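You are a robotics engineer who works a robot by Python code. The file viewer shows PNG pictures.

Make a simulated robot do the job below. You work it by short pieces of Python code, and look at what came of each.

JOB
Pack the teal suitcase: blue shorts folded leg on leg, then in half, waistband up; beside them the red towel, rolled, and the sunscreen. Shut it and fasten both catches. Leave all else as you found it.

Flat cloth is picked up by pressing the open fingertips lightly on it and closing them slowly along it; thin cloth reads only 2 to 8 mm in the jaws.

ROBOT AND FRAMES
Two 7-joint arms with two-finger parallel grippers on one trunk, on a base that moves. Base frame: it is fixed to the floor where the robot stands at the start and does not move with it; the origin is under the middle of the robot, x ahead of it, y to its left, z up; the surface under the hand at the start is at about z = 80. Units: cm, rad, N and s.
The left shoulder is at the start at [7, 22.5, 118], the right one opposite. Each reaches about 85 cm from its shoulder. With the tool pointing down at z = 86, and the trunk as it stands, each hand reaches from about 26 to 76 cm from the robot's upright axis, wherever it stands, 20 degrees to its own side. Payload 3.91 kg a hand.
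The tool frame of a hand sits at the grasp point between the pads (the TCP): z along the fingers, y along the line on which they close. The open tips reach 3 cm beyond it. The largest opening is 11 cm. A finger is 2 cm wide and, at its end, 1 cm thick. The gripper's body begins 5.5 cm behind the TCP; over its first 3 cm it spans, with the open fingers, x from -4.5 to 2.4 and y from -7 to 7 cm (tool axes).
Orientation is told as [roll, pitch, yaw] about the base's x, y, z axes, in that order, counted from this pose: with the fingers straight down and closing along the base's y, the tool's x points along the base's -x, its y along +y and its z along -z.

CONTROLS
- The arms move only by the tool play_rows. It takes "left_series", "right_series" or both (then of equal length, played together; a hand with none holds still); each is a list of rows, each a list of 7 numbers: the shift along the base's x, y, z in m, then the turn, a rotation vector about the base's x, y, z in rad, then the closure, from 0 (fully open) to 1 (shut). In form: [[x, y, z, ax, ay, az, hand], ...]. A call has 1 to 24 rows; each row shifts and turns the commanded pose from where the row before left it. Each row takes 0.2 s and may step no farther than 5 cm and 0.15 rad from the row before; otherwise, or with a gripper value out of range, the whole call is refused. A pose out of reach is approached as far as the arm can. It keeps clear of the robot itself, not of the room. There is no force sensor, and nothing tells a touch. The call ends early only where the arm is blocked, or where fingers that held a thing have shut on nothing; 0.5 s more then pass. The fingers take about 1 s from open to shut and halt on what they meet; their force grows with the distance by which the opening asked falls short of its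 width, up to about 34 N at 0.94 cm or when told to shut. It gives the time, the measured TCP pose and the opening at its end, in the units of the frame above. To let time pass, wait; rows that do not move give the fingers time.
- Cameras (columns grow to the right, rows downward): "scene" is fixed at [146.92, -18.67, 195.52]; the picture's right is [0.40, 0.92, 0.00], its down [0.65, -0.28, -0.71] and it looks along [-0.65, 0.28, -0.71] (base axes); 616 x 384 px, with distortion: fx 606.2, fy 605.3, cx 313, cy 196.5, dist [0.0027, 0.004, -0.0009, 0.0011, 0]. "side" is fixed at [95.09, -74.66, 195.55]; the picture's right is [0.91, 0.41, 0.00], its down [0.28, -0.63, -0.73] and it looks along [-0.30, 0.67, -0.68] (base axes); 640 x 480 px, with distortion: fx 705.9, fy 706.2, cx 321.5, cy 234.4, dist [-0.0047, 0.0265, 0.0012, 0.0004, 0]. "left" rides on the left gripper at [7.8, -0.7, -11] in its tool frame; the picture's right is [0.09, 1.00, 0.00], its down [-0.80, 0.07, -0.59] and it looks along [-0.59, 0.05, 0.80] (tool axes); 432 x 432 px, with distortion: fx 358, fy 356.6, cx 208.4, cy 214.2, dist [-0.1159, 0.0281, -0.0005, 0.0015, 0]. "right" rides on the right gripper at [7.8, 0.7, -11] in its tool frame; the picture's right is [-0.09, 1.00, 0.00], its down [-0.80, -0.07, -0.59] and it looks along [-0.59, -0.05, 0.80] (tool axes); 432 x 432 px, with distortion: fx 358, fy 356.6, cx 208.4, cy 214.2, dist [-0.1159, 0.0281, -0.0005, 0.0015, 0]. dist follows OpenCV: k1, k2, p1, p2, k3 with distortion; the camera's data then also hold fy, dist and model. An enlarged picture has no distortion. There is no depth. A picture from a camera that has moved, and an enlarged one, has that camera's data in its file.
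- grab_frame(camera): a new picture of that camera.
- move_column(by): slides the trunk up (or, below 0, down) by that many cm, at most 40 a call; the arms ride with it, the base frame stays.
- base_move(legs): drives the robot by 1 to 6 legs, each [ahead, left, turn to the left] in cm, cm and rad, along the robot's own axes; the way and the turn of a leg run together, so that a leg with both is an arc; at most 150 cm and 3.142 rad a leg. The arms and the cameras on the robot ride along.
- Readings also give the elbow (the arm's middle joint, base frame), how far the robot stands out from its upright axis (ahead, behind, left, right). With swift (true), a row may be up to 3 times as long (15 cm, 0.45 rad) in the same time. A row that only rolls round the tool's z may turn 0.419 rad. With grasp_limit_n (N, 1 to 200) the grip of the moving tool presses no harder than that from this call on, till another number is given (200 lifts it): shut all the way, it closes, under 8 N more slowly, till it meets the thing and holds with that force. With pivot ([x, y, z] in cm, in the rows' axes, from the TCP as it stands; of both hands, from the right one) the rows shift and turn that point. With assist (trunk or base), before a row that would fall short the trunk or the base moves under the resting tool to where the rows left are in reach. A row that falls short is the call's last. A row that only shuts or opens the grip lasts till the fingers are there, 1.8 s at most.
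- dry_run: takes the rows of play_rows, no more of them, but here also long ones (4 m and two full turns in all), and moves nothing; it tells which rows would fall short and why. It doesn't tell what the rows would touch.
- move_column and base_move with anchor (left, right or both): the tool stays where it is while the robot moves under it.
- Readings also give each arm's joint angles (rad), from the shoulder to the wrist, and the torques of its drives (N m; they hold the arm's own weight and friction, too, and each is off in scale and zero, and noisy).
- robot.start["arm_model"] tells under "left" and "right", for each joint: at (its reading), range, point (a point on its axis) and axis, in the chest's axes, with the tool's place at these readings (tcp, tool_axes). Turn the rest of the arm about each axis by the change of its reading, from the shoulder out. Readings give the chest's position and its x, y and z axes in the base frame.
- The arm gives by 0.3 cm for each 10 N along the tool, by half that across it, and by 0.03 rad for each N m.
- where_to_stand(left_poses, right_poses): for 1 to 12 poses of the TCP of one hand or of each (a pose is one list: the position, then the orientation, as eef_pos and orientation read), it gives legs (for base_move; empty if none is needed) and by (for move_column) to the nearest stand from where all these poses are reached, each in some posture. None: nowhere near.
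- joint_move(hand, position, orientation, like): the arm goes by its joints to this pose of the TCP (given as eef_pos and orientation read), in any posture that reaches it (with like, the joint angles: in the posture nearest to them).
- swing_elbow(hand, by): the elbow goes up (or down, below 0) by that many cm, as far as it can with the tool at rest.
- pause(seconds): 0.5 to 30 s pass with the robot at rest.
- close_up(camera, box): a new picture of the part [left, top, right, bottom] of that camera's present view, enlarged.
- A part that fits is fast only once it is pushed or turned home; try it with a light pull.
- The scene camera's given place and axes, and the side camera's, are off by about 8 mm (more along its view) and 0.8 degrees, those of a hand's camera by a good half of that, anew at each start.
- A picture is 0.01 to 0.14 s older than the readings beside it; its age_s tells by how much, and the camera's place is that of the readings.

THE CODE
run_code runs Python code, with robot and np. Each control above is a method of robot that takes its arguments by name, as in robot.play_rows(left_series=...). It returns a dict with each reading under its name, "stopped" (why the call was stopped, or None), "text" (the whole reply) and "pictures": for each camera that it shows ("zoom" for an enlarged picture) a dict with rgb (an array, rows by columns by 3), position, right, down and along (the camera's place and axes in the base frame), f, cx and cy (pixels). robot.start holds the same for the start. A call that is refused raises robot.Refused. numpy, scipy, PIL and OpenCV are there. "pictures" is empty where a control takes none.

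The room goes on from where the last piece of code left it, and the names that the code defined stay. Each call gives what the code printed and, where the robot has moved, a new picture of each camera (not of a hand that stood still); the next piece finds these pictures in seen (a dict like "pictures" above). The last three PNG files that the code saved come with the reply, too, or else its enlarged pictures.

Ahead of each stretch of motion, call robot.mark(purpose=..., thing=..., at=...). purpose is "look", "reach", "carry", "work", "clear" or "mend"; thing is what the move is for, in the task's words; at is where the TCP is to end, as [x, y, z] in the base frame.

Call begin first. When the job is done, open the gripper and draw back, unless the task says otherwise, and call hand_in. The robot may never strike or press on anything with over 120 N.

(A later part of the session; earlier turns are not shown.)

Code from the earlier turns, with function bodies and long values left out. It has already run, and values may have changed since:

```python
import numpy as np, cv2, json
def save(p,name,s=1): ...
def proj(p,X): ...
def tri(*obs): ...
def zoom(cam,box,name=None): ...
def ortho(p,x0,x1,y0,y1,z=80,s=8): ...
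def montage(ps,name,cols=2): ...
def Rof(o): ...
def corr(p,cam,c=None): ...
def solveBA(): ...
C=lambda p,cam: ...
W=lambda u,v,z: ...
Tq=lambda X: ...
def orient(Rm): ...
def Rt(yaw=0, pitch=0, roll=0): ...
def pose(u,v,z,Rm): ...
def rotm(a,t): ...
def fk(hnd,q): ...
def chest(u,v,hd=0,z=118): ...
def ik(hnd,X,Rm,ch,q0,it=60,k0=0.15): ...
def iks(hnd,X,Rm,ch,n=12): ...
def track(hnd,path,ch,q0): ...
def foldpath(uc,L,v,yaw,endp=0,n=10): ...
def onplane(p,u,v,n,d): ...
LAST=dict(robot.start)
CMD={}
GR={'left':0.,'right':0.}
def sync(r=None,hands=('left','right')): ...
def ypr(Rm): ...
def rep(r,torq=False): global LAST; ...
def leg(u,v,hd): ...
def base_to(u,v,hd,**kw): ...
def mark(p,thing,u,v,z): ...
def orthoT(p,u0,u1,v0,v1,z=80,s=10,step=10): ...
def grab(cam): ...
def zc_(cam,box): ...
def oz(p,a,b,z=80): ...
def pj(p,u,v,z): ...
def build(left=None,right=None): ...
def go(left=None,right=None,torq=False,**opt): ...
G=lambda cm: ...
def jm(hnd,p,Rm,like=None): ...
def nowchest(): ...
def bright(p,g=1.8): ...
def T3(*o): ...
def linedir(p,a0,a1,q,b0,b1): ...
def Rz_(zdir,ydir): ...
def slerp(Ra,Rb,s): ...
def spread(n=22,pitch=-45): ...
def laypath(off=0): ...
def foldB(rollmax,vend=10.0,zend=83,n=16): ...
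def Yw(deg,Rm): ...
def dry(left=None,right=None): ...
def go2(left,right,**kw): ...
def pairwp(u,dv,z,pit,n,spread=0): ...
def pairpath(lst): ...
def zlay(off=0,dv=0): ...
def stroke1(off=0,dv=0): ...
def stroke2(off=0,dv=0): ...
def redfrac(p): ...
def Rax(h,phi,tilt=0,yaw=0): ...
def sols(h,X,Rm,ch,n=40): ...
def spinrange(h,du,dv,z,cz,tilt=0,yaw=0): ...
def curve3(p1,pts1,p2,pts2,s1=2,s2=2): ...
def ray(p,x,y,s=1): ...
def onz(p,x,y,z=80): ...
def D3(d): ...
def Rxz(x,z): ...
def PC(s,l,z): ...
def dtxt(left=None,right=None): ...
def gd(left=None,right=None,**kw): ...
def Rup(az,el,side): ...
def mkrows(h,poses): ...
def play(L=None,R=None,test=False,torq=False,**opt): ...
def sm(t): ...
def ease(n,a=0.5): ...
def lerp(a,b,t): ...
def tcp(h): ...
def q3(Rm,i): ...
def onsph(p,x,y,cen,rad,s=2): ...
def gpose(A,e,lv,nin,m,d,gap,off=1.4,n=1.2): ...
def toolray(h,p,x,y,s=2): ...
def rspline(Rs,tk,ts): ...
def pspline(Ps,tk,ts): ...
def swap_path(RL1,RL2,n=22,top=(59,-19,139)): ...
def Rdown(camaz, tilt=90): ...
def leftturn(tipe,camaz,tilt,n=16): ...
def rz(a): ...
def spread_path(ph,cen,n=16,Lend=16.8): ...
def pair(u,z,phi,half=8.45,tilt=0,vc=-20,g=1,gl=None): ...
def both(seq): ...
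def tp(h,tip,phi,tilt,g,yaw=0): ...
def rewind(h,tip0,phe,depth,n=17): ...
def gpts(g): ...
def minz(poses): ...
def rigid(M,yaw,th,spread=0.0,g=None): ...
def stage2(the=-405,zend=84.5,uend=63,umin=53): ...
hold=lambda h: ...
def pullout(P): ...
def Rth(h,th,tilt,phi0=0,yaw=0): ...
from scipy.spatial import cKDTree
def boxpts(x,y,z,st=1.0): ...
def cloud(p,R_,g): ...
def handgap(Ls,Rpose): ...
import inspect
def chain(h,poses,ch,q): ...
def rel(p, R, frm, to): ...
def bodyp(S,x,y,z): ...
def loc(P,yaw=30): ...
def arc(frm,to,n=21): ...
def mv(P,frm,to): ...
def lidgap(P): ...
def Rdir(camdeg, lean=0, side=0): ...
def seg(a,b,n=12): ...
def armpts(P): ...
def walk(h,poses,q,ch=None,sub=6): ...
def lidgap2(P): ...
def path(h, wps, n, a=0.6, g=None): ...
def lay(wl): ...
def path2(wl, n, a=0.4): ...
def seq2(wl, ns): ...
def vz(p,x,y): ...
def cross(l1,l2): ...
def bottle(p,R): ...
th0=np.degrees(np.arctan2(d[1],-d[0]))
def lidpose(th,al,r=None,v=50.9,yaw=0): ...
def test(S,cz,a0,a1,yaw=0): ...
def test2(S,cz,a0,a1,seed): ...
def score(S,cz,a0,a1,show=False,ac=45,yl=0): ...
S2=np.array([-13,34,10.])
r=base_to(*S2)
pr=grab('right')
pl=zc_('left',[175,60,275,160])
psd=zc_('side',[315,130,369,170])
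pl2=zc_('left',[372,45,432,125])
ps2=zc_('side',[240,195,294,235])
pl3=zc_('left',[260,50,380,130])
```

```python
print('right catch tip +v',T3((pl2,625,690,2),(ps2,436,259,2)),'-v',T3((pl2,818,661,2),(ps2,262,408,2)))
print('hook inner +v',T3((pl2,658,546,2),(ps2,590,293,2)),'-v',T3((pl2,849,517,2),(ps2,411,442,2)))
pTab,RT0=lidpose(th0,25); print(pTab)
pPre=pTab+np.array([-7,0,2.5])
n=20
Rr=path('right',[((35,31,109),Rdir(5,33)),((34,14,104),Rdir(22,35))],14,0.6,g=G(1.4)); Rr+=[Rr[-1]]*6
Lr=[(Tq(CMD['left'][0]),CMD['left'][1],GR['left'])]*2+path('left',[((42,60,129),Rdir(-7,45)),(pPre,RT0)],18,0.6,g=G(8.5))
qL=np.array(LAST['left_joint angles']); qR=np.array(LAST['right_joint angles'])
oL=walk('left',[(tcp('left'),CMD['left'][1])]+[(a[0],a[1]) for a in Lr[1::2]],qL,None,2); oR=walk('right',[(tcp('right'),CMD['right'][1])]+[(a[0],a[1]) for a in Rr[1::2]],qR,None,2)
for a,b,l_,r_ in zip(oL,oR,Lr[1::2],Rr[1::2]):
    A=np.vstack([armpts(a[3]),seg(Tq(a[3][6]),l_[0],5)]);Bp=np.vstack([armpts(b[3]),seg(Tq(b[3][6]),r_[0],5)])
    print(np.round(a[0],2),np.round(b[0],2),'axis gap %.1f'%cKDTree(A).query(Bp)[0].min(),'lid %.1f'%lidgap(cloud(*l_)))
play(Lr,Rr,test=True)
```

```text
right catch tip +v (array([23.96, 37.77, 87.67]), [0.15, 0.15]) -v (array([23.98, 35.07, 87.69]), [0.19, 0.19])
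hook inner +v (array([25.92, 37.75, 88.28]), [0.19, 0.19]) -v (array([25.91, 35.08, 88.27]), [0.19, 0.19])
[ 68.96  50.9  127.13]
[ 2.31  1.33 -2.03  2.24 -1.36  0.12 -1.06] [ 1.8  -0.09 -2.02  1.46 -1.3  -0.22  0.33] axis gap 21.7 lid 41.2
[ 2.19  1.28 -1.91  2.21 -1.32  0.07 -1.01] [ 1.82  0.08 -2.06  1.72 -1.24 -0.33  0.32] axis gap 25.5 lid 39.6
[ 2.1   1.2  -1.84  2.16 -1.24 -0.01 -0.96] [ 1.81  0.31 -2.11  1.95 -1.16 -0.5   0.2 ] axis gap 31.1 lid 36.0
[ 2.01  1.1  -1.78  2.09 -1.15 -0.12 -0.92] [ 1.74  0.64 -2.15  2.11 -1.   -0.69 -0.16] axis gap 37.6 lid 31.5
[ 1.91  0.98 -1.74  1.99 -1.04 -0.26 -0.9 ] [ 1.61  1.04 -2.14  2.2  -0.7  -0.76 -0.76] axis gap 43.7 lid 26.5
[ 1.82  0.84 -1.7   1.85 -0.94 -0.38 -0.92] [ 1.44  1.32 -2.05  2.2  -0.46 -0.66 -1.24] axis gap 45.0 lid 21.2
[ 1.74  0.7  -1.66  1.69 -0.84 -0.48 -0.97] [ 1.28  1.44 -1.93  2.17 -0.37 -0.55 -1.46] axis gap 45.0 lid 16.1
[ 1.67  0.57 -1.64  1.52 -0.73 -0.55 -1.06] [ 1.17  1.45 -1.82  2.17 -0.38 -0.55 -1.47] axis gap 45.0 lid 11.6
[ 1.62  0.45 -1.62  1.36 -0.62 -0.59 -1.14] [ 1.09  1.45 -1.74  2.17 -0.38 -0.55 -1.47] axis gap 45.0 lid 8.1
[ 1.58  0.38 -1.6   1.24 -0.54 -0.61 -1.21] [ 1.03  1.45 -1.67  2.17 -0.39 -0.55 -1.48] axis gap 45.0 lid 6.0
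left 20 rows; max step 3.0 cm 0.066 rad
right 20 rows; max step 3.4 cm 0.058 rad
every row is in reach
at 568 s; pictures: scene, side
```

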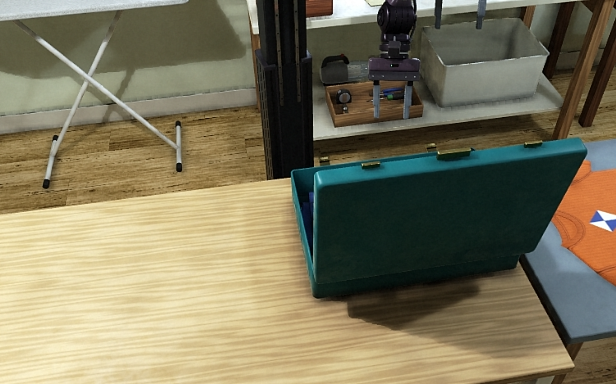

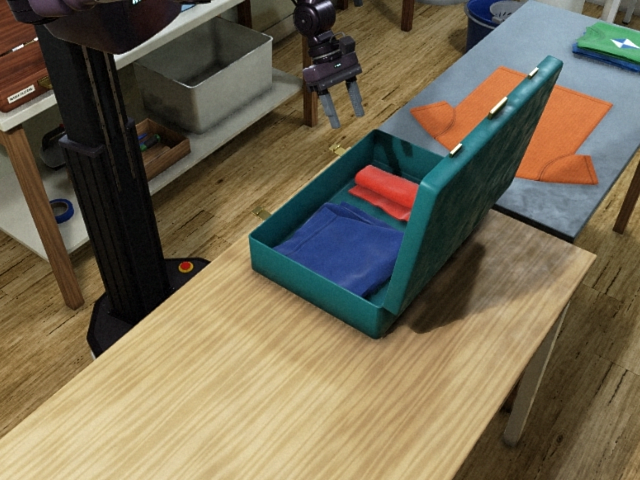

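```python
mark('reach','teal suitcase lid',*pTab)
r=play(Lr,Rr,grasp_limit_n=200)
pl=grab('left'); save(pl,'a.png',2)
pa=zc_('scene',[405,105,505,168]); save(bright(pa,1.3),'b.png',2)
pb=zc_('side',[435,55,535,130]); save(bright(pb,1.2),'c.png',2)
```

```text
left 20 rows; max step 3.0 cm 0.066 rad
right 20 rows; max step 3.4 cm 0.058 rad
L uvz [ 62.12  50.82 129.59] ypr [-179.9  -64.8   -0. ] gap 8.49 err [ 0.16 -0.08 -0.04] q [ 1.89  0.31 -2.06  1.29 -0.49 -0.45 -0.8 ] elb [ 16.  69. 150.]
R uvz [ 34.17  14.04 103.96] ypr [-154.   -32.    14.8] gap 1.36 err [ 0.17  0.04 -0.04] q [ 1.46  1.43 -2.13  2.19 -0.35 -0.56 -1.43] elb [  9. -15. 140.]
t 572.7 base [-12.77  33.51] 9.9 chest z 141.66
at 573 s; pictures: scene, right, left, side, a.png, b.png, c.png
```

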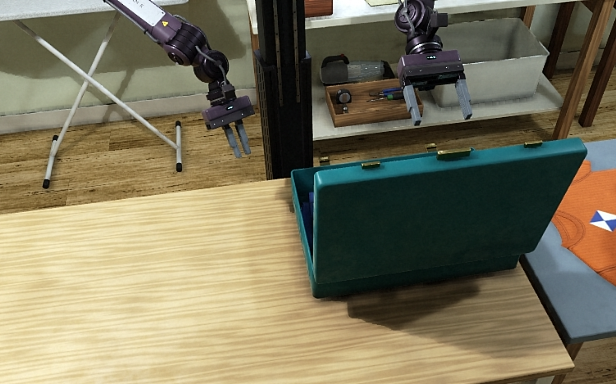

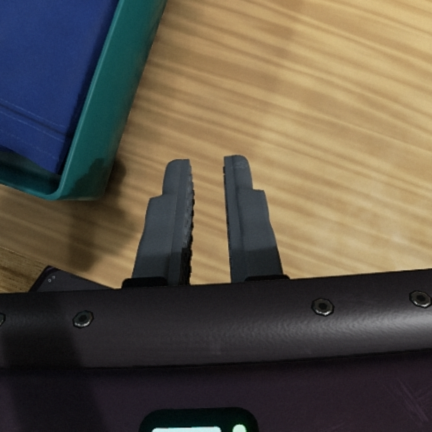

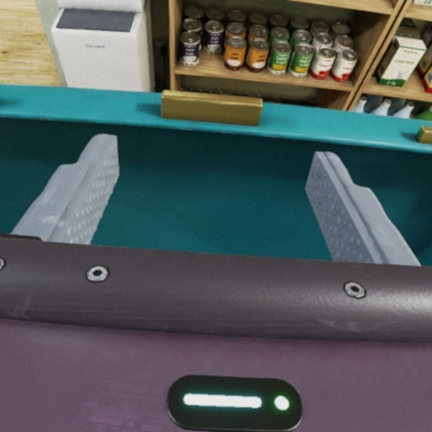

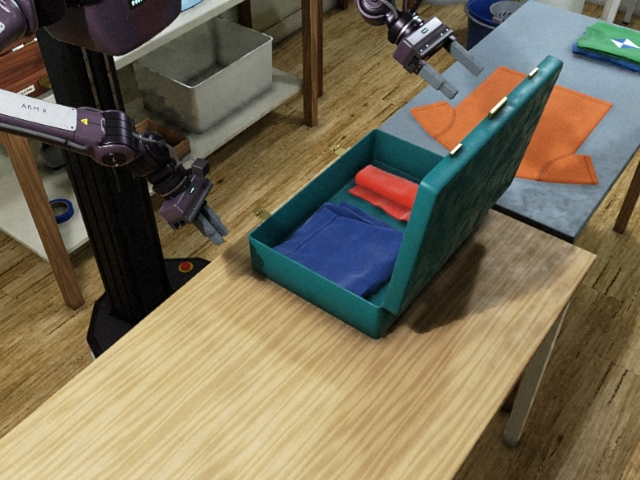

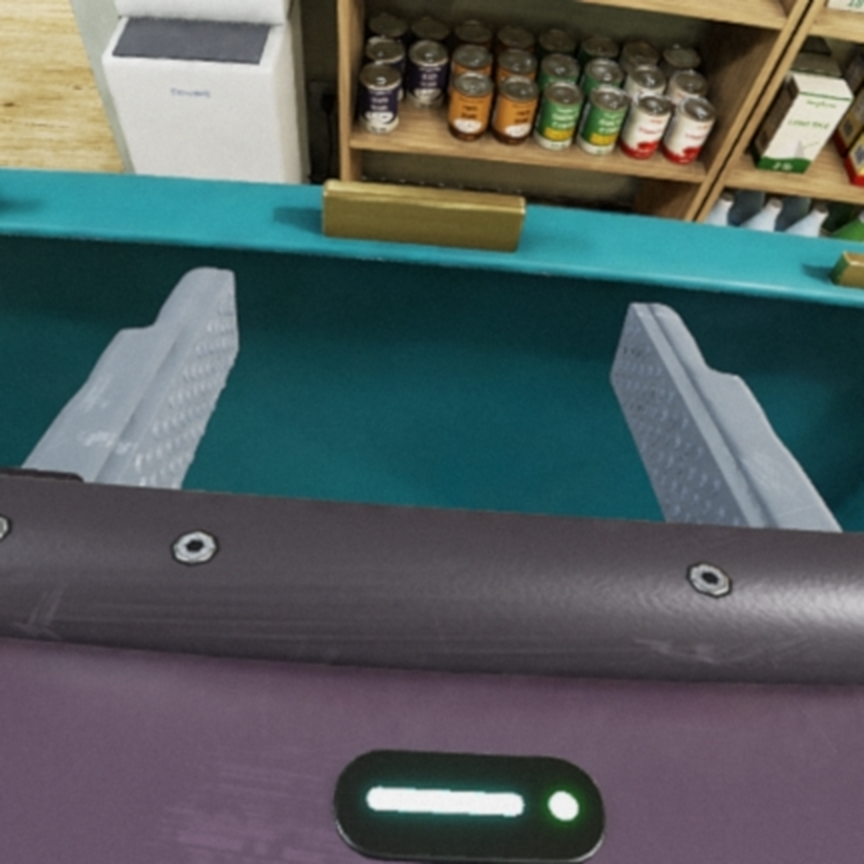

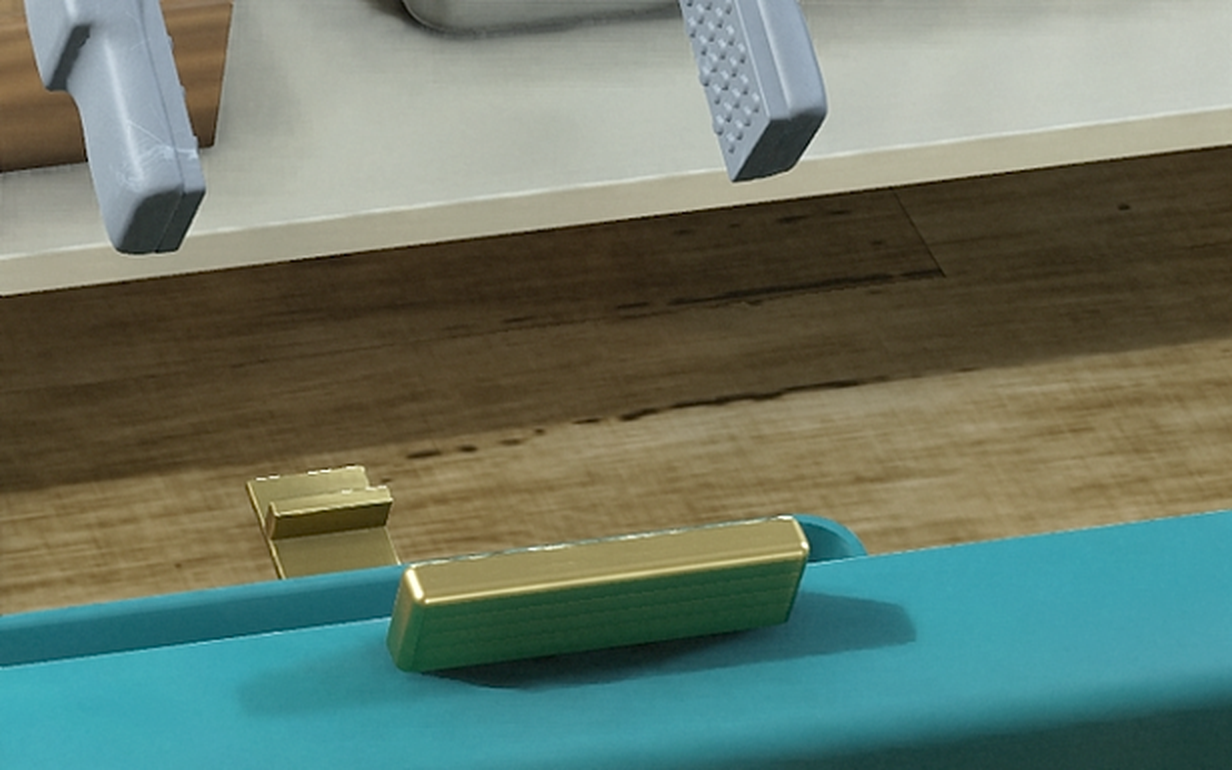

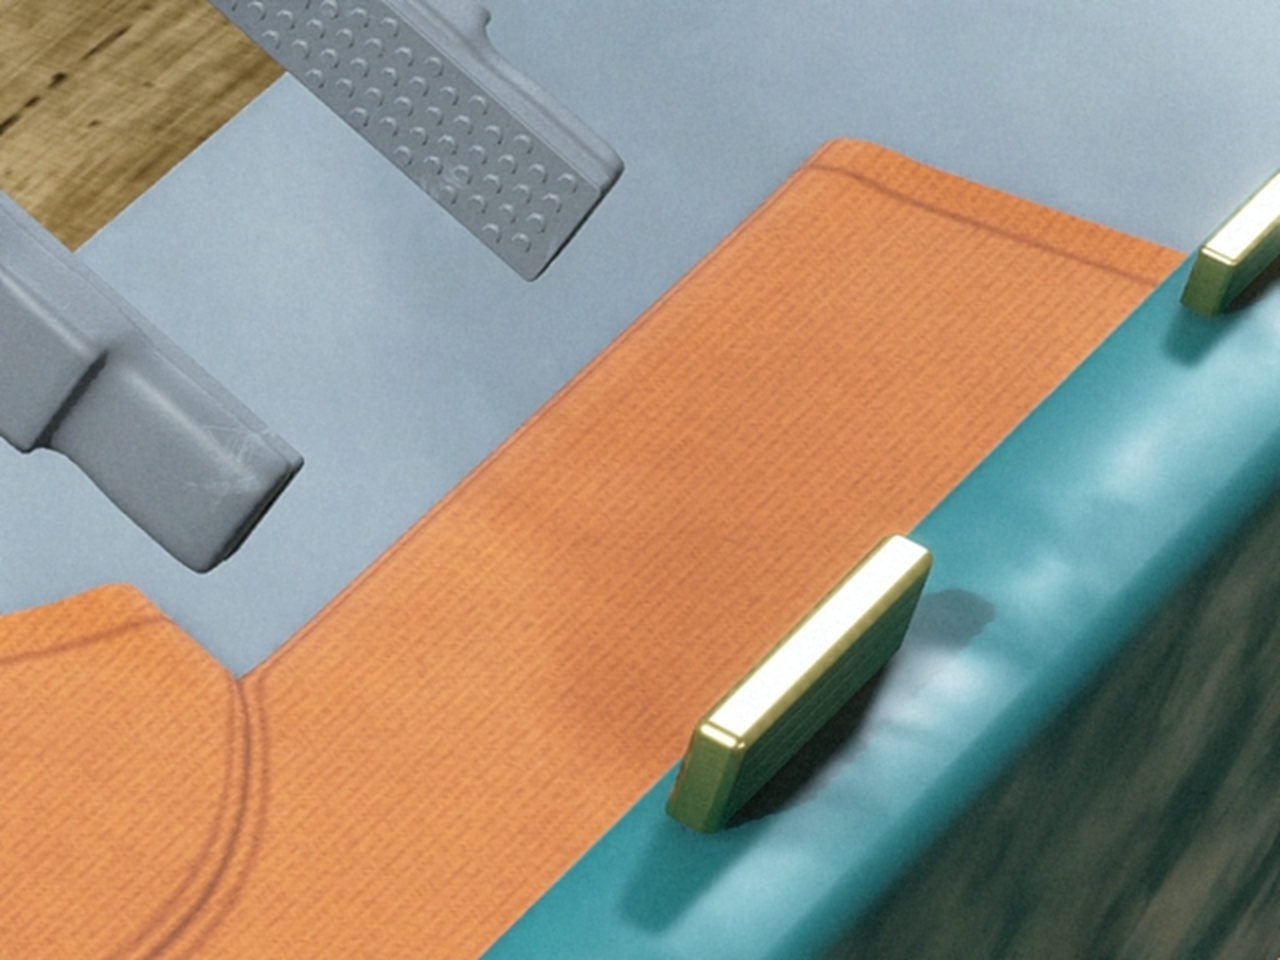

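```python
Rm=CMD['left'][1]; t=tcp('left'); zt=q3(Rm,2); xt=q3(Rm,0)
for nm,sx,a,b in (('top',1,(772,118),(603,188)),('bot',-1,(735,180),(531,281))):
    P,res=T3((pa,*a,2),(pb,*b,2)); K=t+3*zt+sx*0.95*xt+np.array([0,4.245,0]); print(nm,P,res,'kin',np.round(K,2),'diff',np.round(P-K,2))
P,res=T3((pa,204,188,2),(pb,303,460,2)); K=t+3*zt+0.95*xt-np.array([0,4.245,0]); print('-v top',P,res,np.round(K,2),np.round(P-K,2))
for nm,a,b in (('tab top right-front',(409,567),(700,724)),('top right-back',(420,601),(740,746)),('top left-back',(806,548),(931,558)),('top left-front',(795,518),(896,535)),('base right-front',(387,640),(667,808)),('base right-back',(410,670),(712,832))):
    print(nm,T3((pa,*a,2),(pb,*b,2)))
plz=zc_('left',[150,70,280,140]); save(plz,'a.png',2)
```

```text
top [ 65.49  55.04 129.59] [0.04, 0.04] kin [ 65.24  55.06 129.18] diff [ 0.24 -0.02  0.41]
bot [ 64.64  55.08 127.8 ] [0.05, 0.05] kin [ 64.44  55.06 127.46] diff [0.2  0.02 0.34]
-v top [ 65.44  46.39 129.53] [0.05, 0.05] [ 65.24  46.57 129.18] [ 0.2  -0.18  0.35]
tab top right-front (array([ 71.03,  48.04, 126.66]), [0.07, 0.07])
top right-back (array([ 71.66,  48.01, 126.57]), [0.06, 0.06])
top left-back (array([ 71.7 ,  53.76, 126.62]), [0.09, 0.09])
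top left-front (array([ 71.13,  53.79, 126.74]), [0.07, 0.07])
base right-front (array([ 70.84,  47.98, 125.2 ]), [0.01, 0.01])
base right-back (array([ 71.46,  48.13, 125.04]), [0.08, 0.08])
at 573 s; pictures: a.png
```

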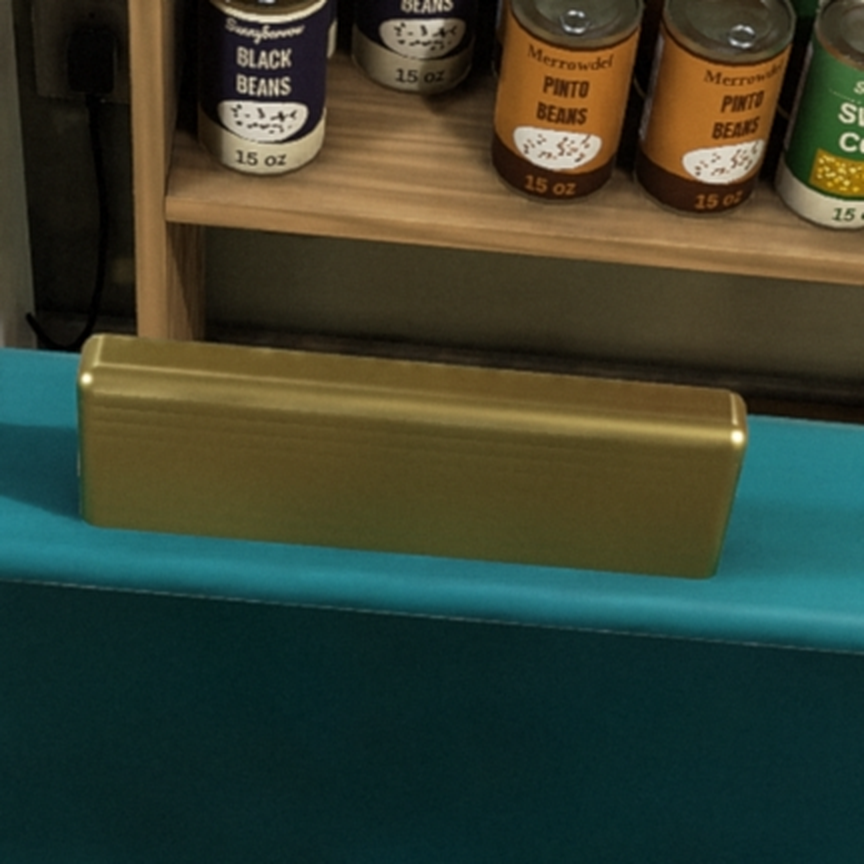

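```python
print('check',T3((plz,88,523,2),(pb,896,535,2))[0],[np.round(oz(plz,x/2,y/2,124.8),2) for x,y in ((88,523),(716,576))],[np.round(oz(plz,x/2,y/2,126.3),2) for x,y in ((88,372),(740,432))])
HG=np.array([64.95,90.3]); VT=50.95
def lidp(ph,al):
    p=np.radians(ph); ah=np.array([-np.cos(p),0,np.sin(p)]); bh=np.array([np.sin(p),0,np.cos(p)])
    R=Rdir(0,90-al); z=q3(R,2); c=-z@ah; s=abs(z@bh)
    a=max(35.15+0.45*c+0.95*s,35.9)
    piv=np.array([HG[0],VT,HG[1]])+a*ah+1.22*bh
    return piv-2.55*z,R
def alf(ph): return 25+(56-25)*(98-ph)/98
pT,RT=lidp(98,25); print(pT)
arcrows=[(*lidp(ph,alf(ph)),1.0) for ph in np.linspace(98,0,15)[1:]]
app=path('left',[(pT-2.5*q3(RT,2)+np.array([0,0,0.3]),RT),(pT,RT)],6,0.7,g=G(7.6))
play(app+arcrows,None,test=True)
r=play(app,None)
pa=zc_('scene',[415,115,495,165]); save(bright(pa,1.3),'b.png',2)
pb=zc_('side',[455,70,535,130]); save(bright(pb,1.2),'c.png',2)
```

```text
check [ 70.5   54.2  125.73] [array([ 70.61,  53.87, 124.8 ]), array([ 70.6 ,  48.05, 124.8 ])] [array([ 70.94,  53.85, 126.3 ]), array([ 70.89,  48.13, 126.3 ])]
[ 68.88  50.95 127.05]
left 20 rows; max step 4.4 cm 0.039 rad
every row is in reach
left 6 rows; max step 1.6 cm 0.000 rad
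L uvz [ 69.07  50.87 127.09] ypr [-180.   -64.6    0. ] gap 7.69 err [ 0.18 -0.08  0.04] q [ 1.73  0.1  -2.07  0.82 -0.4  -0.26 -0.9 ] elb [ 19.  63. 146.]
R uvz [ 34.15  14.04 103.95] ypr [-154.   -32.    14.7] gap 1.36 err [ 0.15  0.04 -0.05] q [ 1.46  1.43 -2.13  2.2  -0.35 -0.57 -1.43] elb [  9. -15. 140.]
t 574.4 base [-12.77  33.51] 9.9 chest z 141.66
at 574 s; pictures: scene, left, side, b.png, c.png
```

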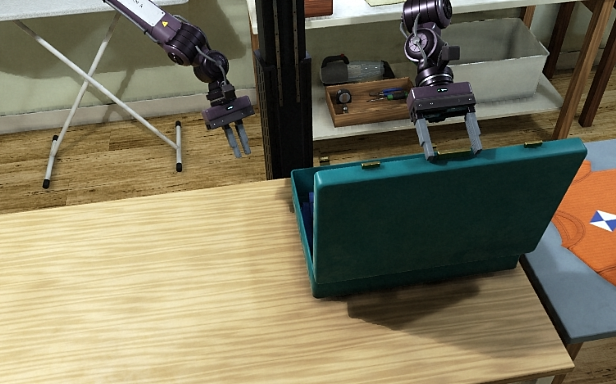

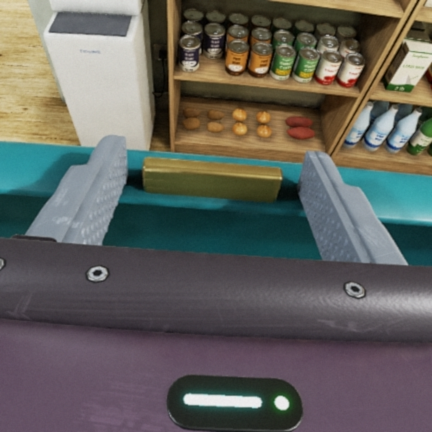

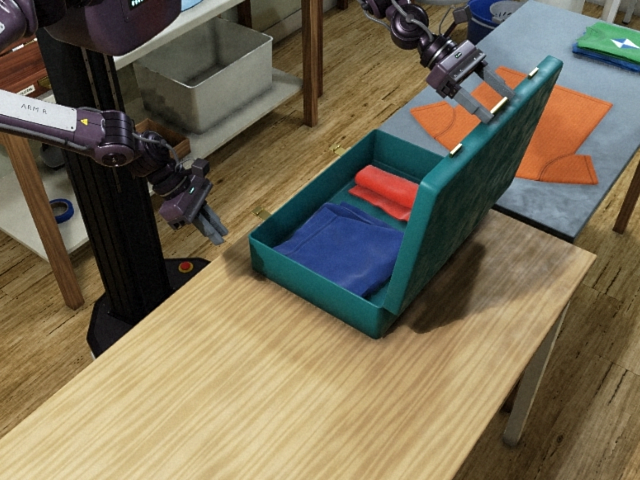

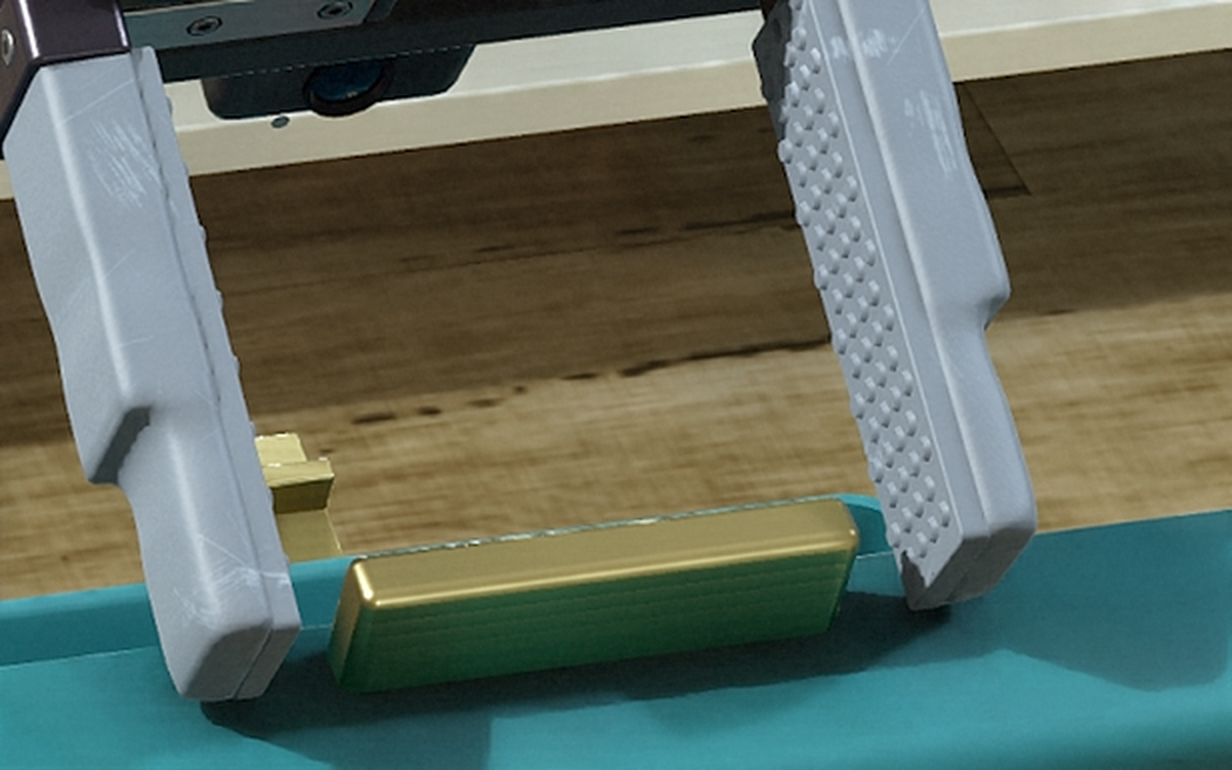

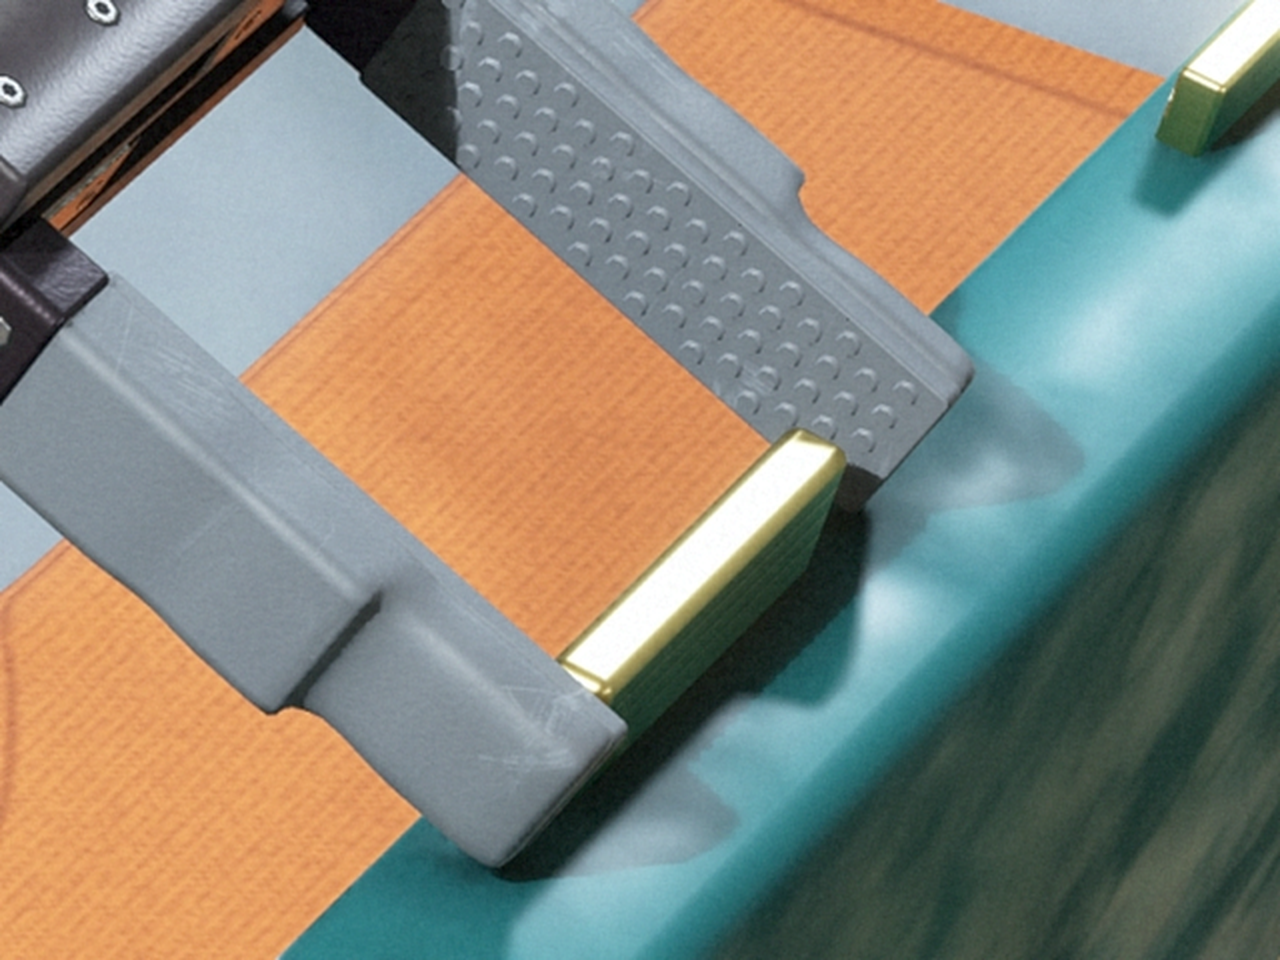

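```python
r=play([(pT,RT,1.0)],None,grasp_limit_n=18)
assert 5.4<LAST['left_finger_gap']<6.3
mark('work','teal suitcase lid',*lidp(0,56)[0])
phs=98-20*ease(6,0.8)
r=play([(*lidp(ph,alf(ph)),1.0) for ph in phs],None,torq=True)
pb=zc_('side',[400,60,500,135]); save(bright(pb,1.2),'c.png',2)
```

```text
left 1 rows; max step 0.0 cm 0.000 rad
L uvz [ 69.01  50.96 126.99] ypr [-179.7  -64.9    0.3] gap 5.98 err [ 0.13  0.01 -0.06] q [ 1.73  0.1  -2.07  0.83 -0.4  -0.27 -0.9 ] elb [ 19.  63. 145.]
R uvz [ 34.16  14.08 103.94] ypr [-153.9  -31.9   14.9] gap 1.36 err [ 0.16  0.08 -0.06] q [ 1.46  1.43 -2.13  2.19 -0.35 -0.56 -1.43] elb [  9. -15. 140.]
t 575.7 base [-12.77  33.51] 9.9 chest z 141.66
left 6 rows; max step 2.8 cm 0.025 rad
L uvz [ 56.58  51.03 127.06] ypr [179.8 -58.7  -0.1] gap 5.98 err [ 0.13  0.08 -0.18] q [ 1.92  0.41 -2.04  1.51 -0.62 -0.48 -0.72] elb [ 15.  72. 150.]
   tq [19.78, -0.86, 14.95, -2.86, 1.52, -0.42, -0.08]
R uvz [ 34.18  14.1  103.95] ypr [-154.   -31.9   14.7] gap 1.36 err [ 0.18  0.1  -0.05] q [ 1.46  1.43 -2.13  2.2  -0.35 -0.56 -1.43] elb [  9. -15. 140.]
   tq [7.32, 0.68, 6.78, 2.5, 1.03, -0.15, 0.08]
t 577.3 base [-12.77  33.51] 9.9 chest z 141.62
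at 577 s; pictures: scene, left, side, c.png
```

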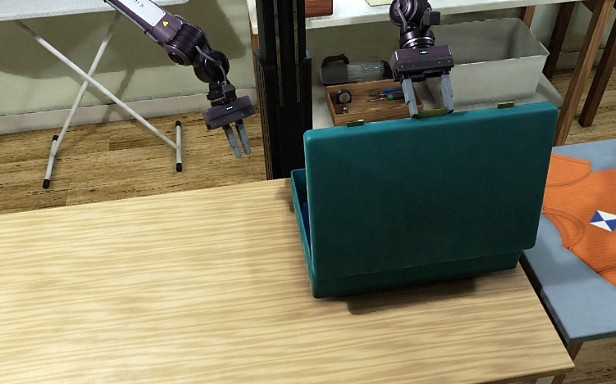

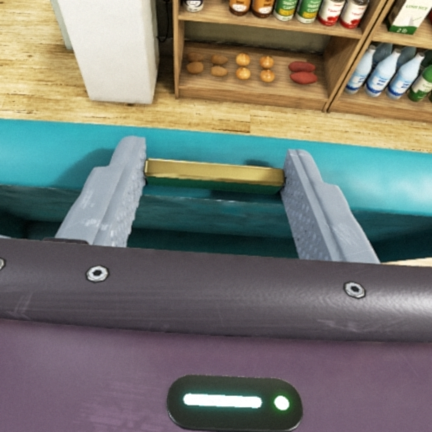

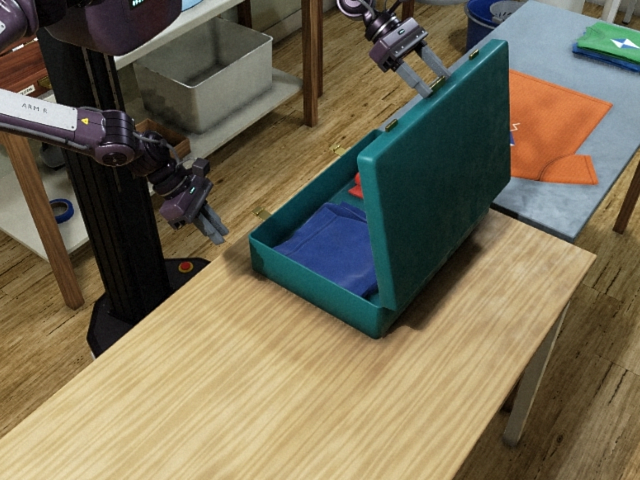

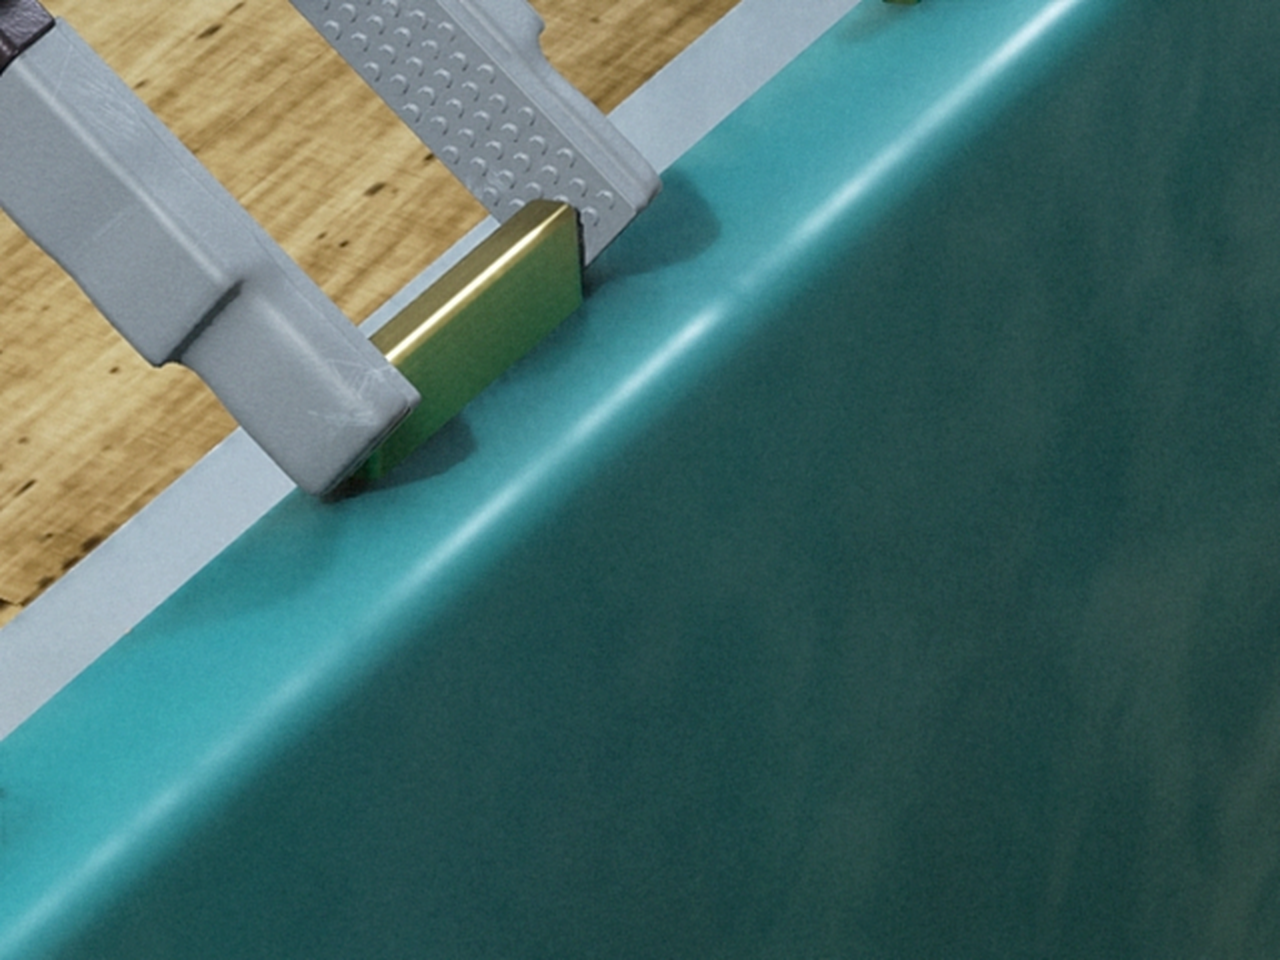

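```python
phs=78-40*ease(11,0.6)
r=play([(*lidp(ph,alf(ph)),1.0) for ph in phs],None,torq=True)
x,y=pj(seen['side'],tcp('left')+2.5*q3(CMD['left'][1],2))[:2] if False else (0,0)
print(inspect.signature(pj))
pl=zc_('left',[110,110,320,250]); save(bright(pl,1.2),'a.png',2)
pb=zc_('side',[330,80,430,155]); save(bright(pb,1.2),'c.png',2)
```

```text
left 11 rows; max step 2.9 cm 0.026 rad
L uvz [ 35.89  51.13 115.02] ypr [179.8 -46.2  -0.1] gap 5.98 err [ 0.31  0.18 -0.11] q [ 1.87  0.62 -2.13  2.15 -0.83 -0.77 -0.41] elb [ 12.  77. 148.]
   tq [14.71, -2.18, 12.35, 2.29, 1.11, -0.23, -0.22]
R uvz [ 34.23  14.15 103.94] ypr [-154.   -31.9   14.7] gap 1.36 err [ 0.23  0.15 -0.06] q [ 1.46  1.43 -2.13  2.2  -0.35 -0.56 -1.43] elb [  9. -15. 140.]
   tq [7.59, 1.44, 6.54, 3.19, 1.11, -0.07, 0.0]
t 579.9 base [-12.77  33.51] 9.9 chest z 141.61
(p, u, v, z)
at 580 s; pictures: scene, left, side, a.png, c.png
```

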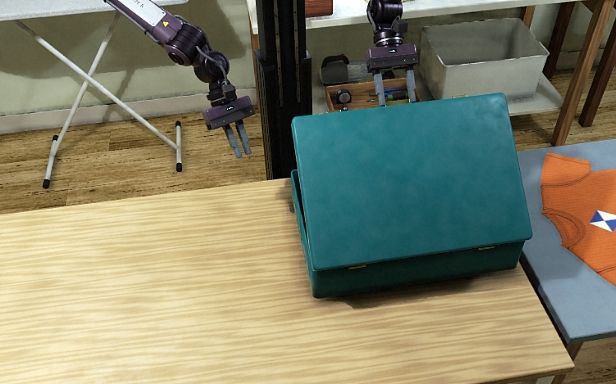

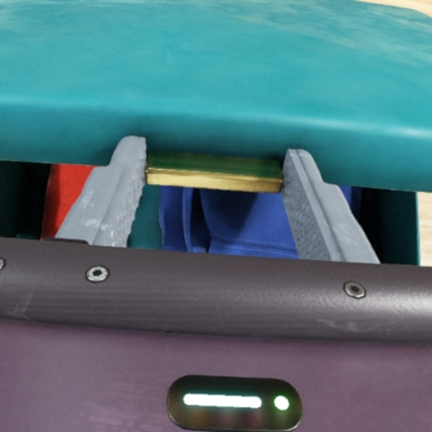

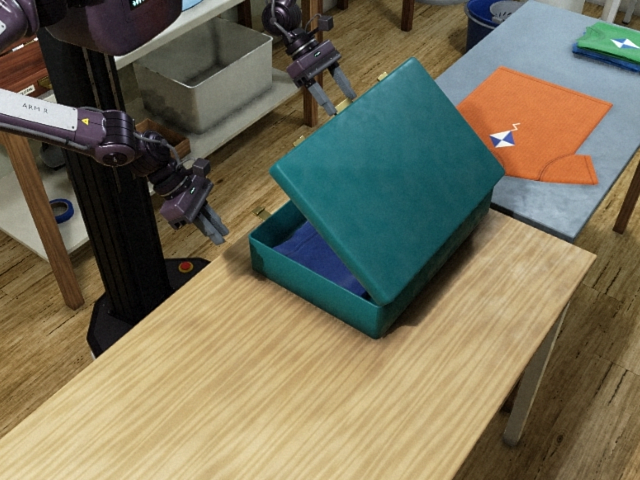

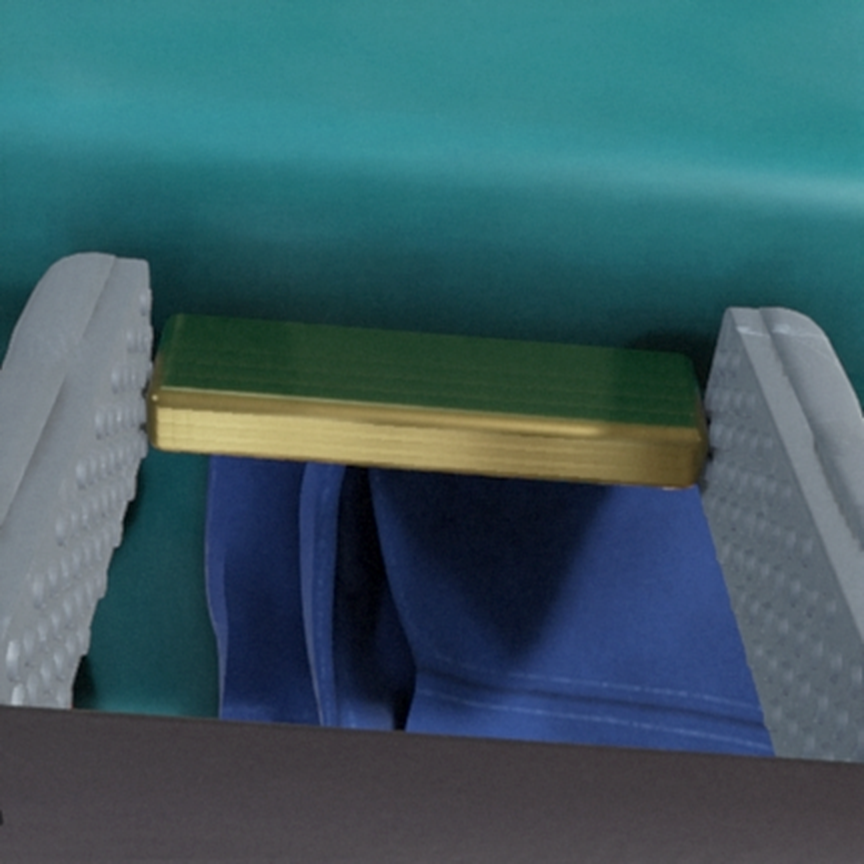

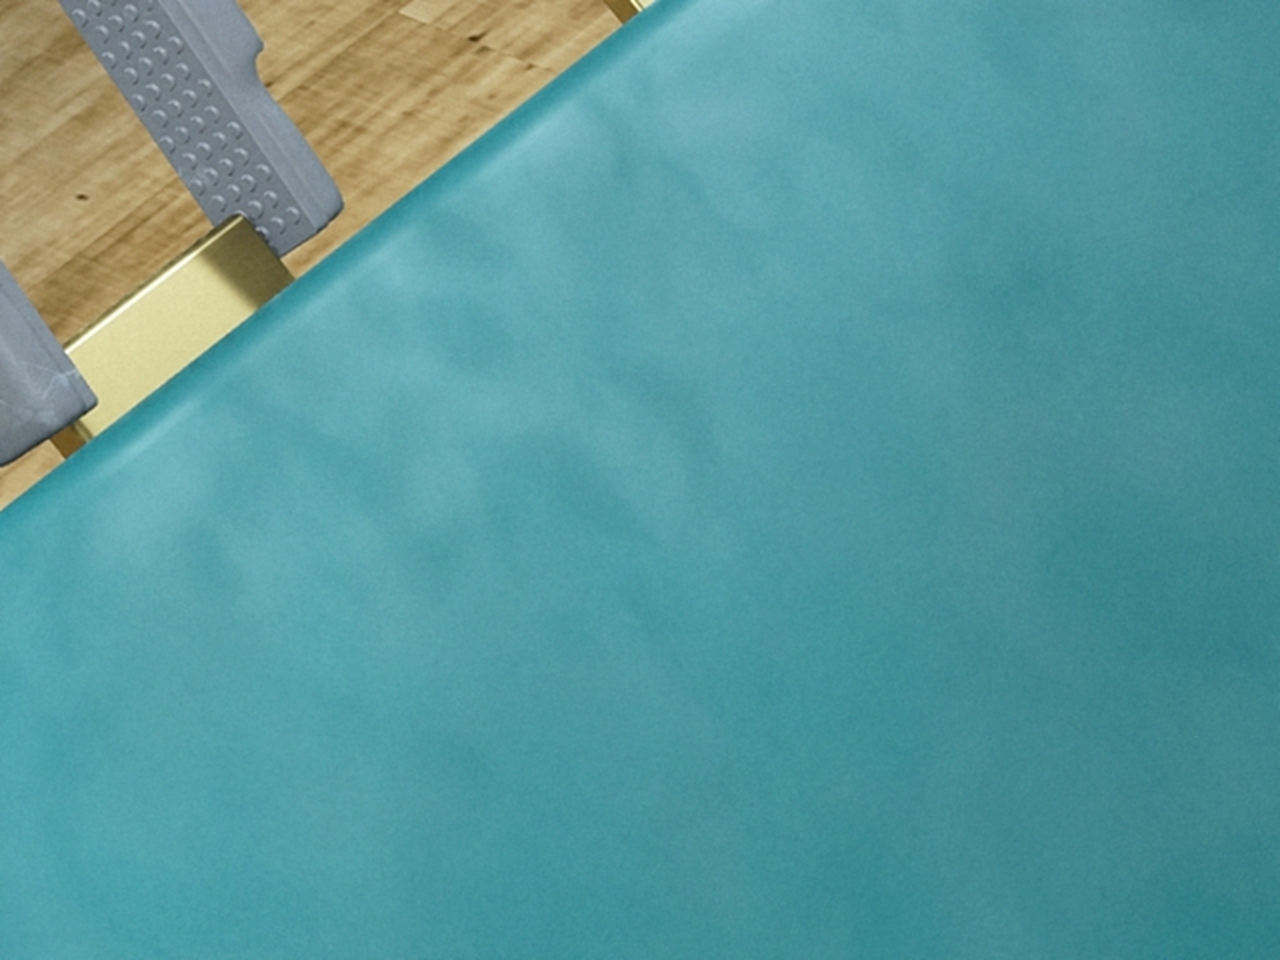

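```python
p0=Tq(CMD['left'][0]); al0=alf(38); print(al0)
def rigid(ph,dr=0.0,drho=0.0):
    d=np.radians(38-ph); rel_=p0[[0,2]]-HG; r_=np.linalg.norm(rel_); a0=np.arctan2(rel_[1],-rel_[0]); a=a0-d
    p=np.array([HG[0]-(r_+dr)*np.cos(a),VT+0.05,HG[1]+(r_+dr)*np.sin(a)])
    Ra=Rdir(0,90-(al0-(38-ph))); Rb=Rdir(0,90-(al0-(38-ph)+drho))
    return p+2.6*q3(Ra,2)-2.6*q3(Rb,2),Rb
for drho in (0,8,16):
    e=ease(12,0.7); rows=[(*rigid(38-37*f,-0.25*min(1,3*f),drho*f),1.0) for f in e]
    print(drho,np.round(rows[-1][0],2)); play(rows,None,test=True)
    o=walk('left',[(tcp('left'),CMD['left'][1])]+[(a[0],a[1]) for a in rows[2::3]],np.array(LAST['left_joint angles']),None,3)
    for x in o: print('  ',np.round(x[0],2),'%.1f'%x[1],np.round(Tq(x[3][3])),np.round(Tq(x[3][5])))
```

```text
43.9795918367347
0 [26.8  51.   92.44]
left 12 rows; max step 2.8 cm 0.072 rad
every row is in reach
   [ 1.64  0.73 -2.17  2.2  -0.45 -1.07 -0.79] 0.0 [ 10.  80. 142.] [ 18.  51. 123.]
   [ 1.05  0.68 -2.3   2.    1.25 -0.97 -2.28] 0.0 [  8.  78. 128.] [ 12.  51. 113.]
   [ 0.51  0.62 -1.94  1.64  1.34 -0.49 -2.41] 0.0 [ -1.  75. 119.] [  9.  51. 101.]
   [ 0.25  0.51 -1.68  1.34  1.29 -0.18 -2.36] 0.0 [ -5.  71. 115.] [ 8. 51. 95.]
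8 [26.86 51.   92.8 ]
left 12 rows; max step 2.7 cm 0.057 rad
every row is in reach
   [ 1.63  0.73 -2.12  2.19 -0.55 -1.04 -0.74] 0.0 [ 10.  80. 142.] [ 18.  51. 123.]
   [ 1.19  0.68 -2.38  2.05  1.07 -1.06 -2.08] 0.0 [  9.  78. 131.] [ 13.  51. 114.]
   [ 0.66  0.64 -2.08  1.73  1.3  -0.67 -2.36] 0.0 [  2.  76. 121.] [ 10.  51. 104.]
   [ 0.38  0.58 -1.82  1.49  1.25 -0.4  -2.36] 0.0 [ -3.  73. 117.] [ 9. 51. 98.]
16 [26.98 51.   93.14]
left 12 rows; max step 2.7 cm 0.041 rad
every row is in reach
   [ 1.62  0.73 -2.08  2.18 -0.63 -1.01 -0.69] 0.0 [ 10.  80. 142.] [ 18.  51. 124.]
   [ 1.35  0.69 -2.43  2.1   0.74 -1.13 -1.75] 0.0 [ 10.  79. 135.] [ 14.  51. 115.]
   [ 0.81  0.66 -2.18  1.82  1.2  -0.83 -2.26] 0.0 [  4.  77. 124.] [ 11.  51. 106.]
   [ 0.53  0.63 -1.94  1.62  1.18 -0.61 -2.31] 0.0 [ -0.  75. 119.] [  9.  51. 101.]
at 580 s; pictures: scene, side
```

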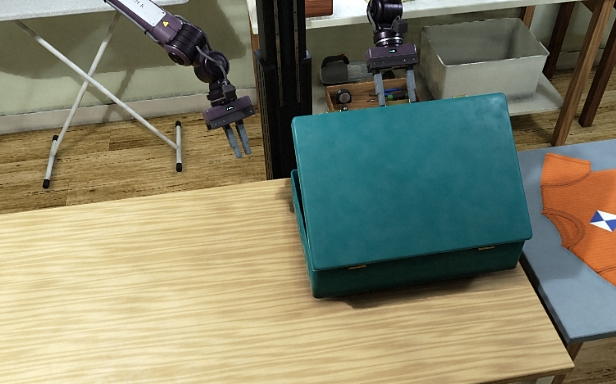

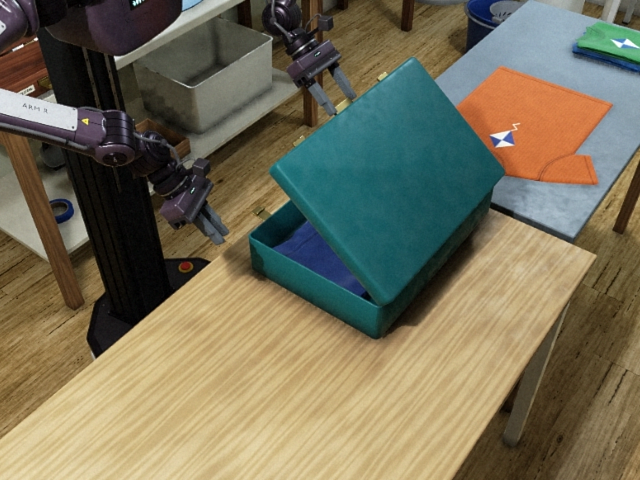

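```python
e=ease(16,0.7); rows=[(*rigid(38-37*f,-0.25*min(1,3*f),8*f),1.0) for f in e]
mark('work','teal suitcase lid',*rows[-1][0])
r=play(rows,None,torq=True,grasp_limit_n=26)
pl=zc_('left',[110,110,320,250]); save(bright(pl,1.2),'a.png',2)
pb=zc_('side',[230,170,390,290]); save(bright(pb,1.4),'c.png',2)
```

```text
left 16 rows; max step 2.0 cm 0.043 rad
L uvz [27.13 50.95 92.91] ypr [179.7 -75.2  -0.4] gap 5.98 err [ 0.27 -0.05  0.11] q [ 0.66  0.48 -2.24  1.45  1.44 -0.65 -2.21] elb [  4.  72. 119.]
   tq [7.59, 1.74, 3.45, 4.05, 1.15, 0.59, -0.31]
R uvz [ 34.19  14.05 103.93] ypr [-154.   -31.9   14.8] gap 1.36 err [ 0.19  0.05 -0.07] q [ 1.46  1.42 -2.13  2.19 -0.35 -0.56 -1.43] elb [  9. -15. 140.]
   tq [7.12, 1.19, 6.37, 2.87, 1.12, -0.16, -0.03]
t 583.6 base [-12.77  33.51] 9.9 chest z 141.65
at 584 s; pictures: scene, left, side, a.png, c.png
```

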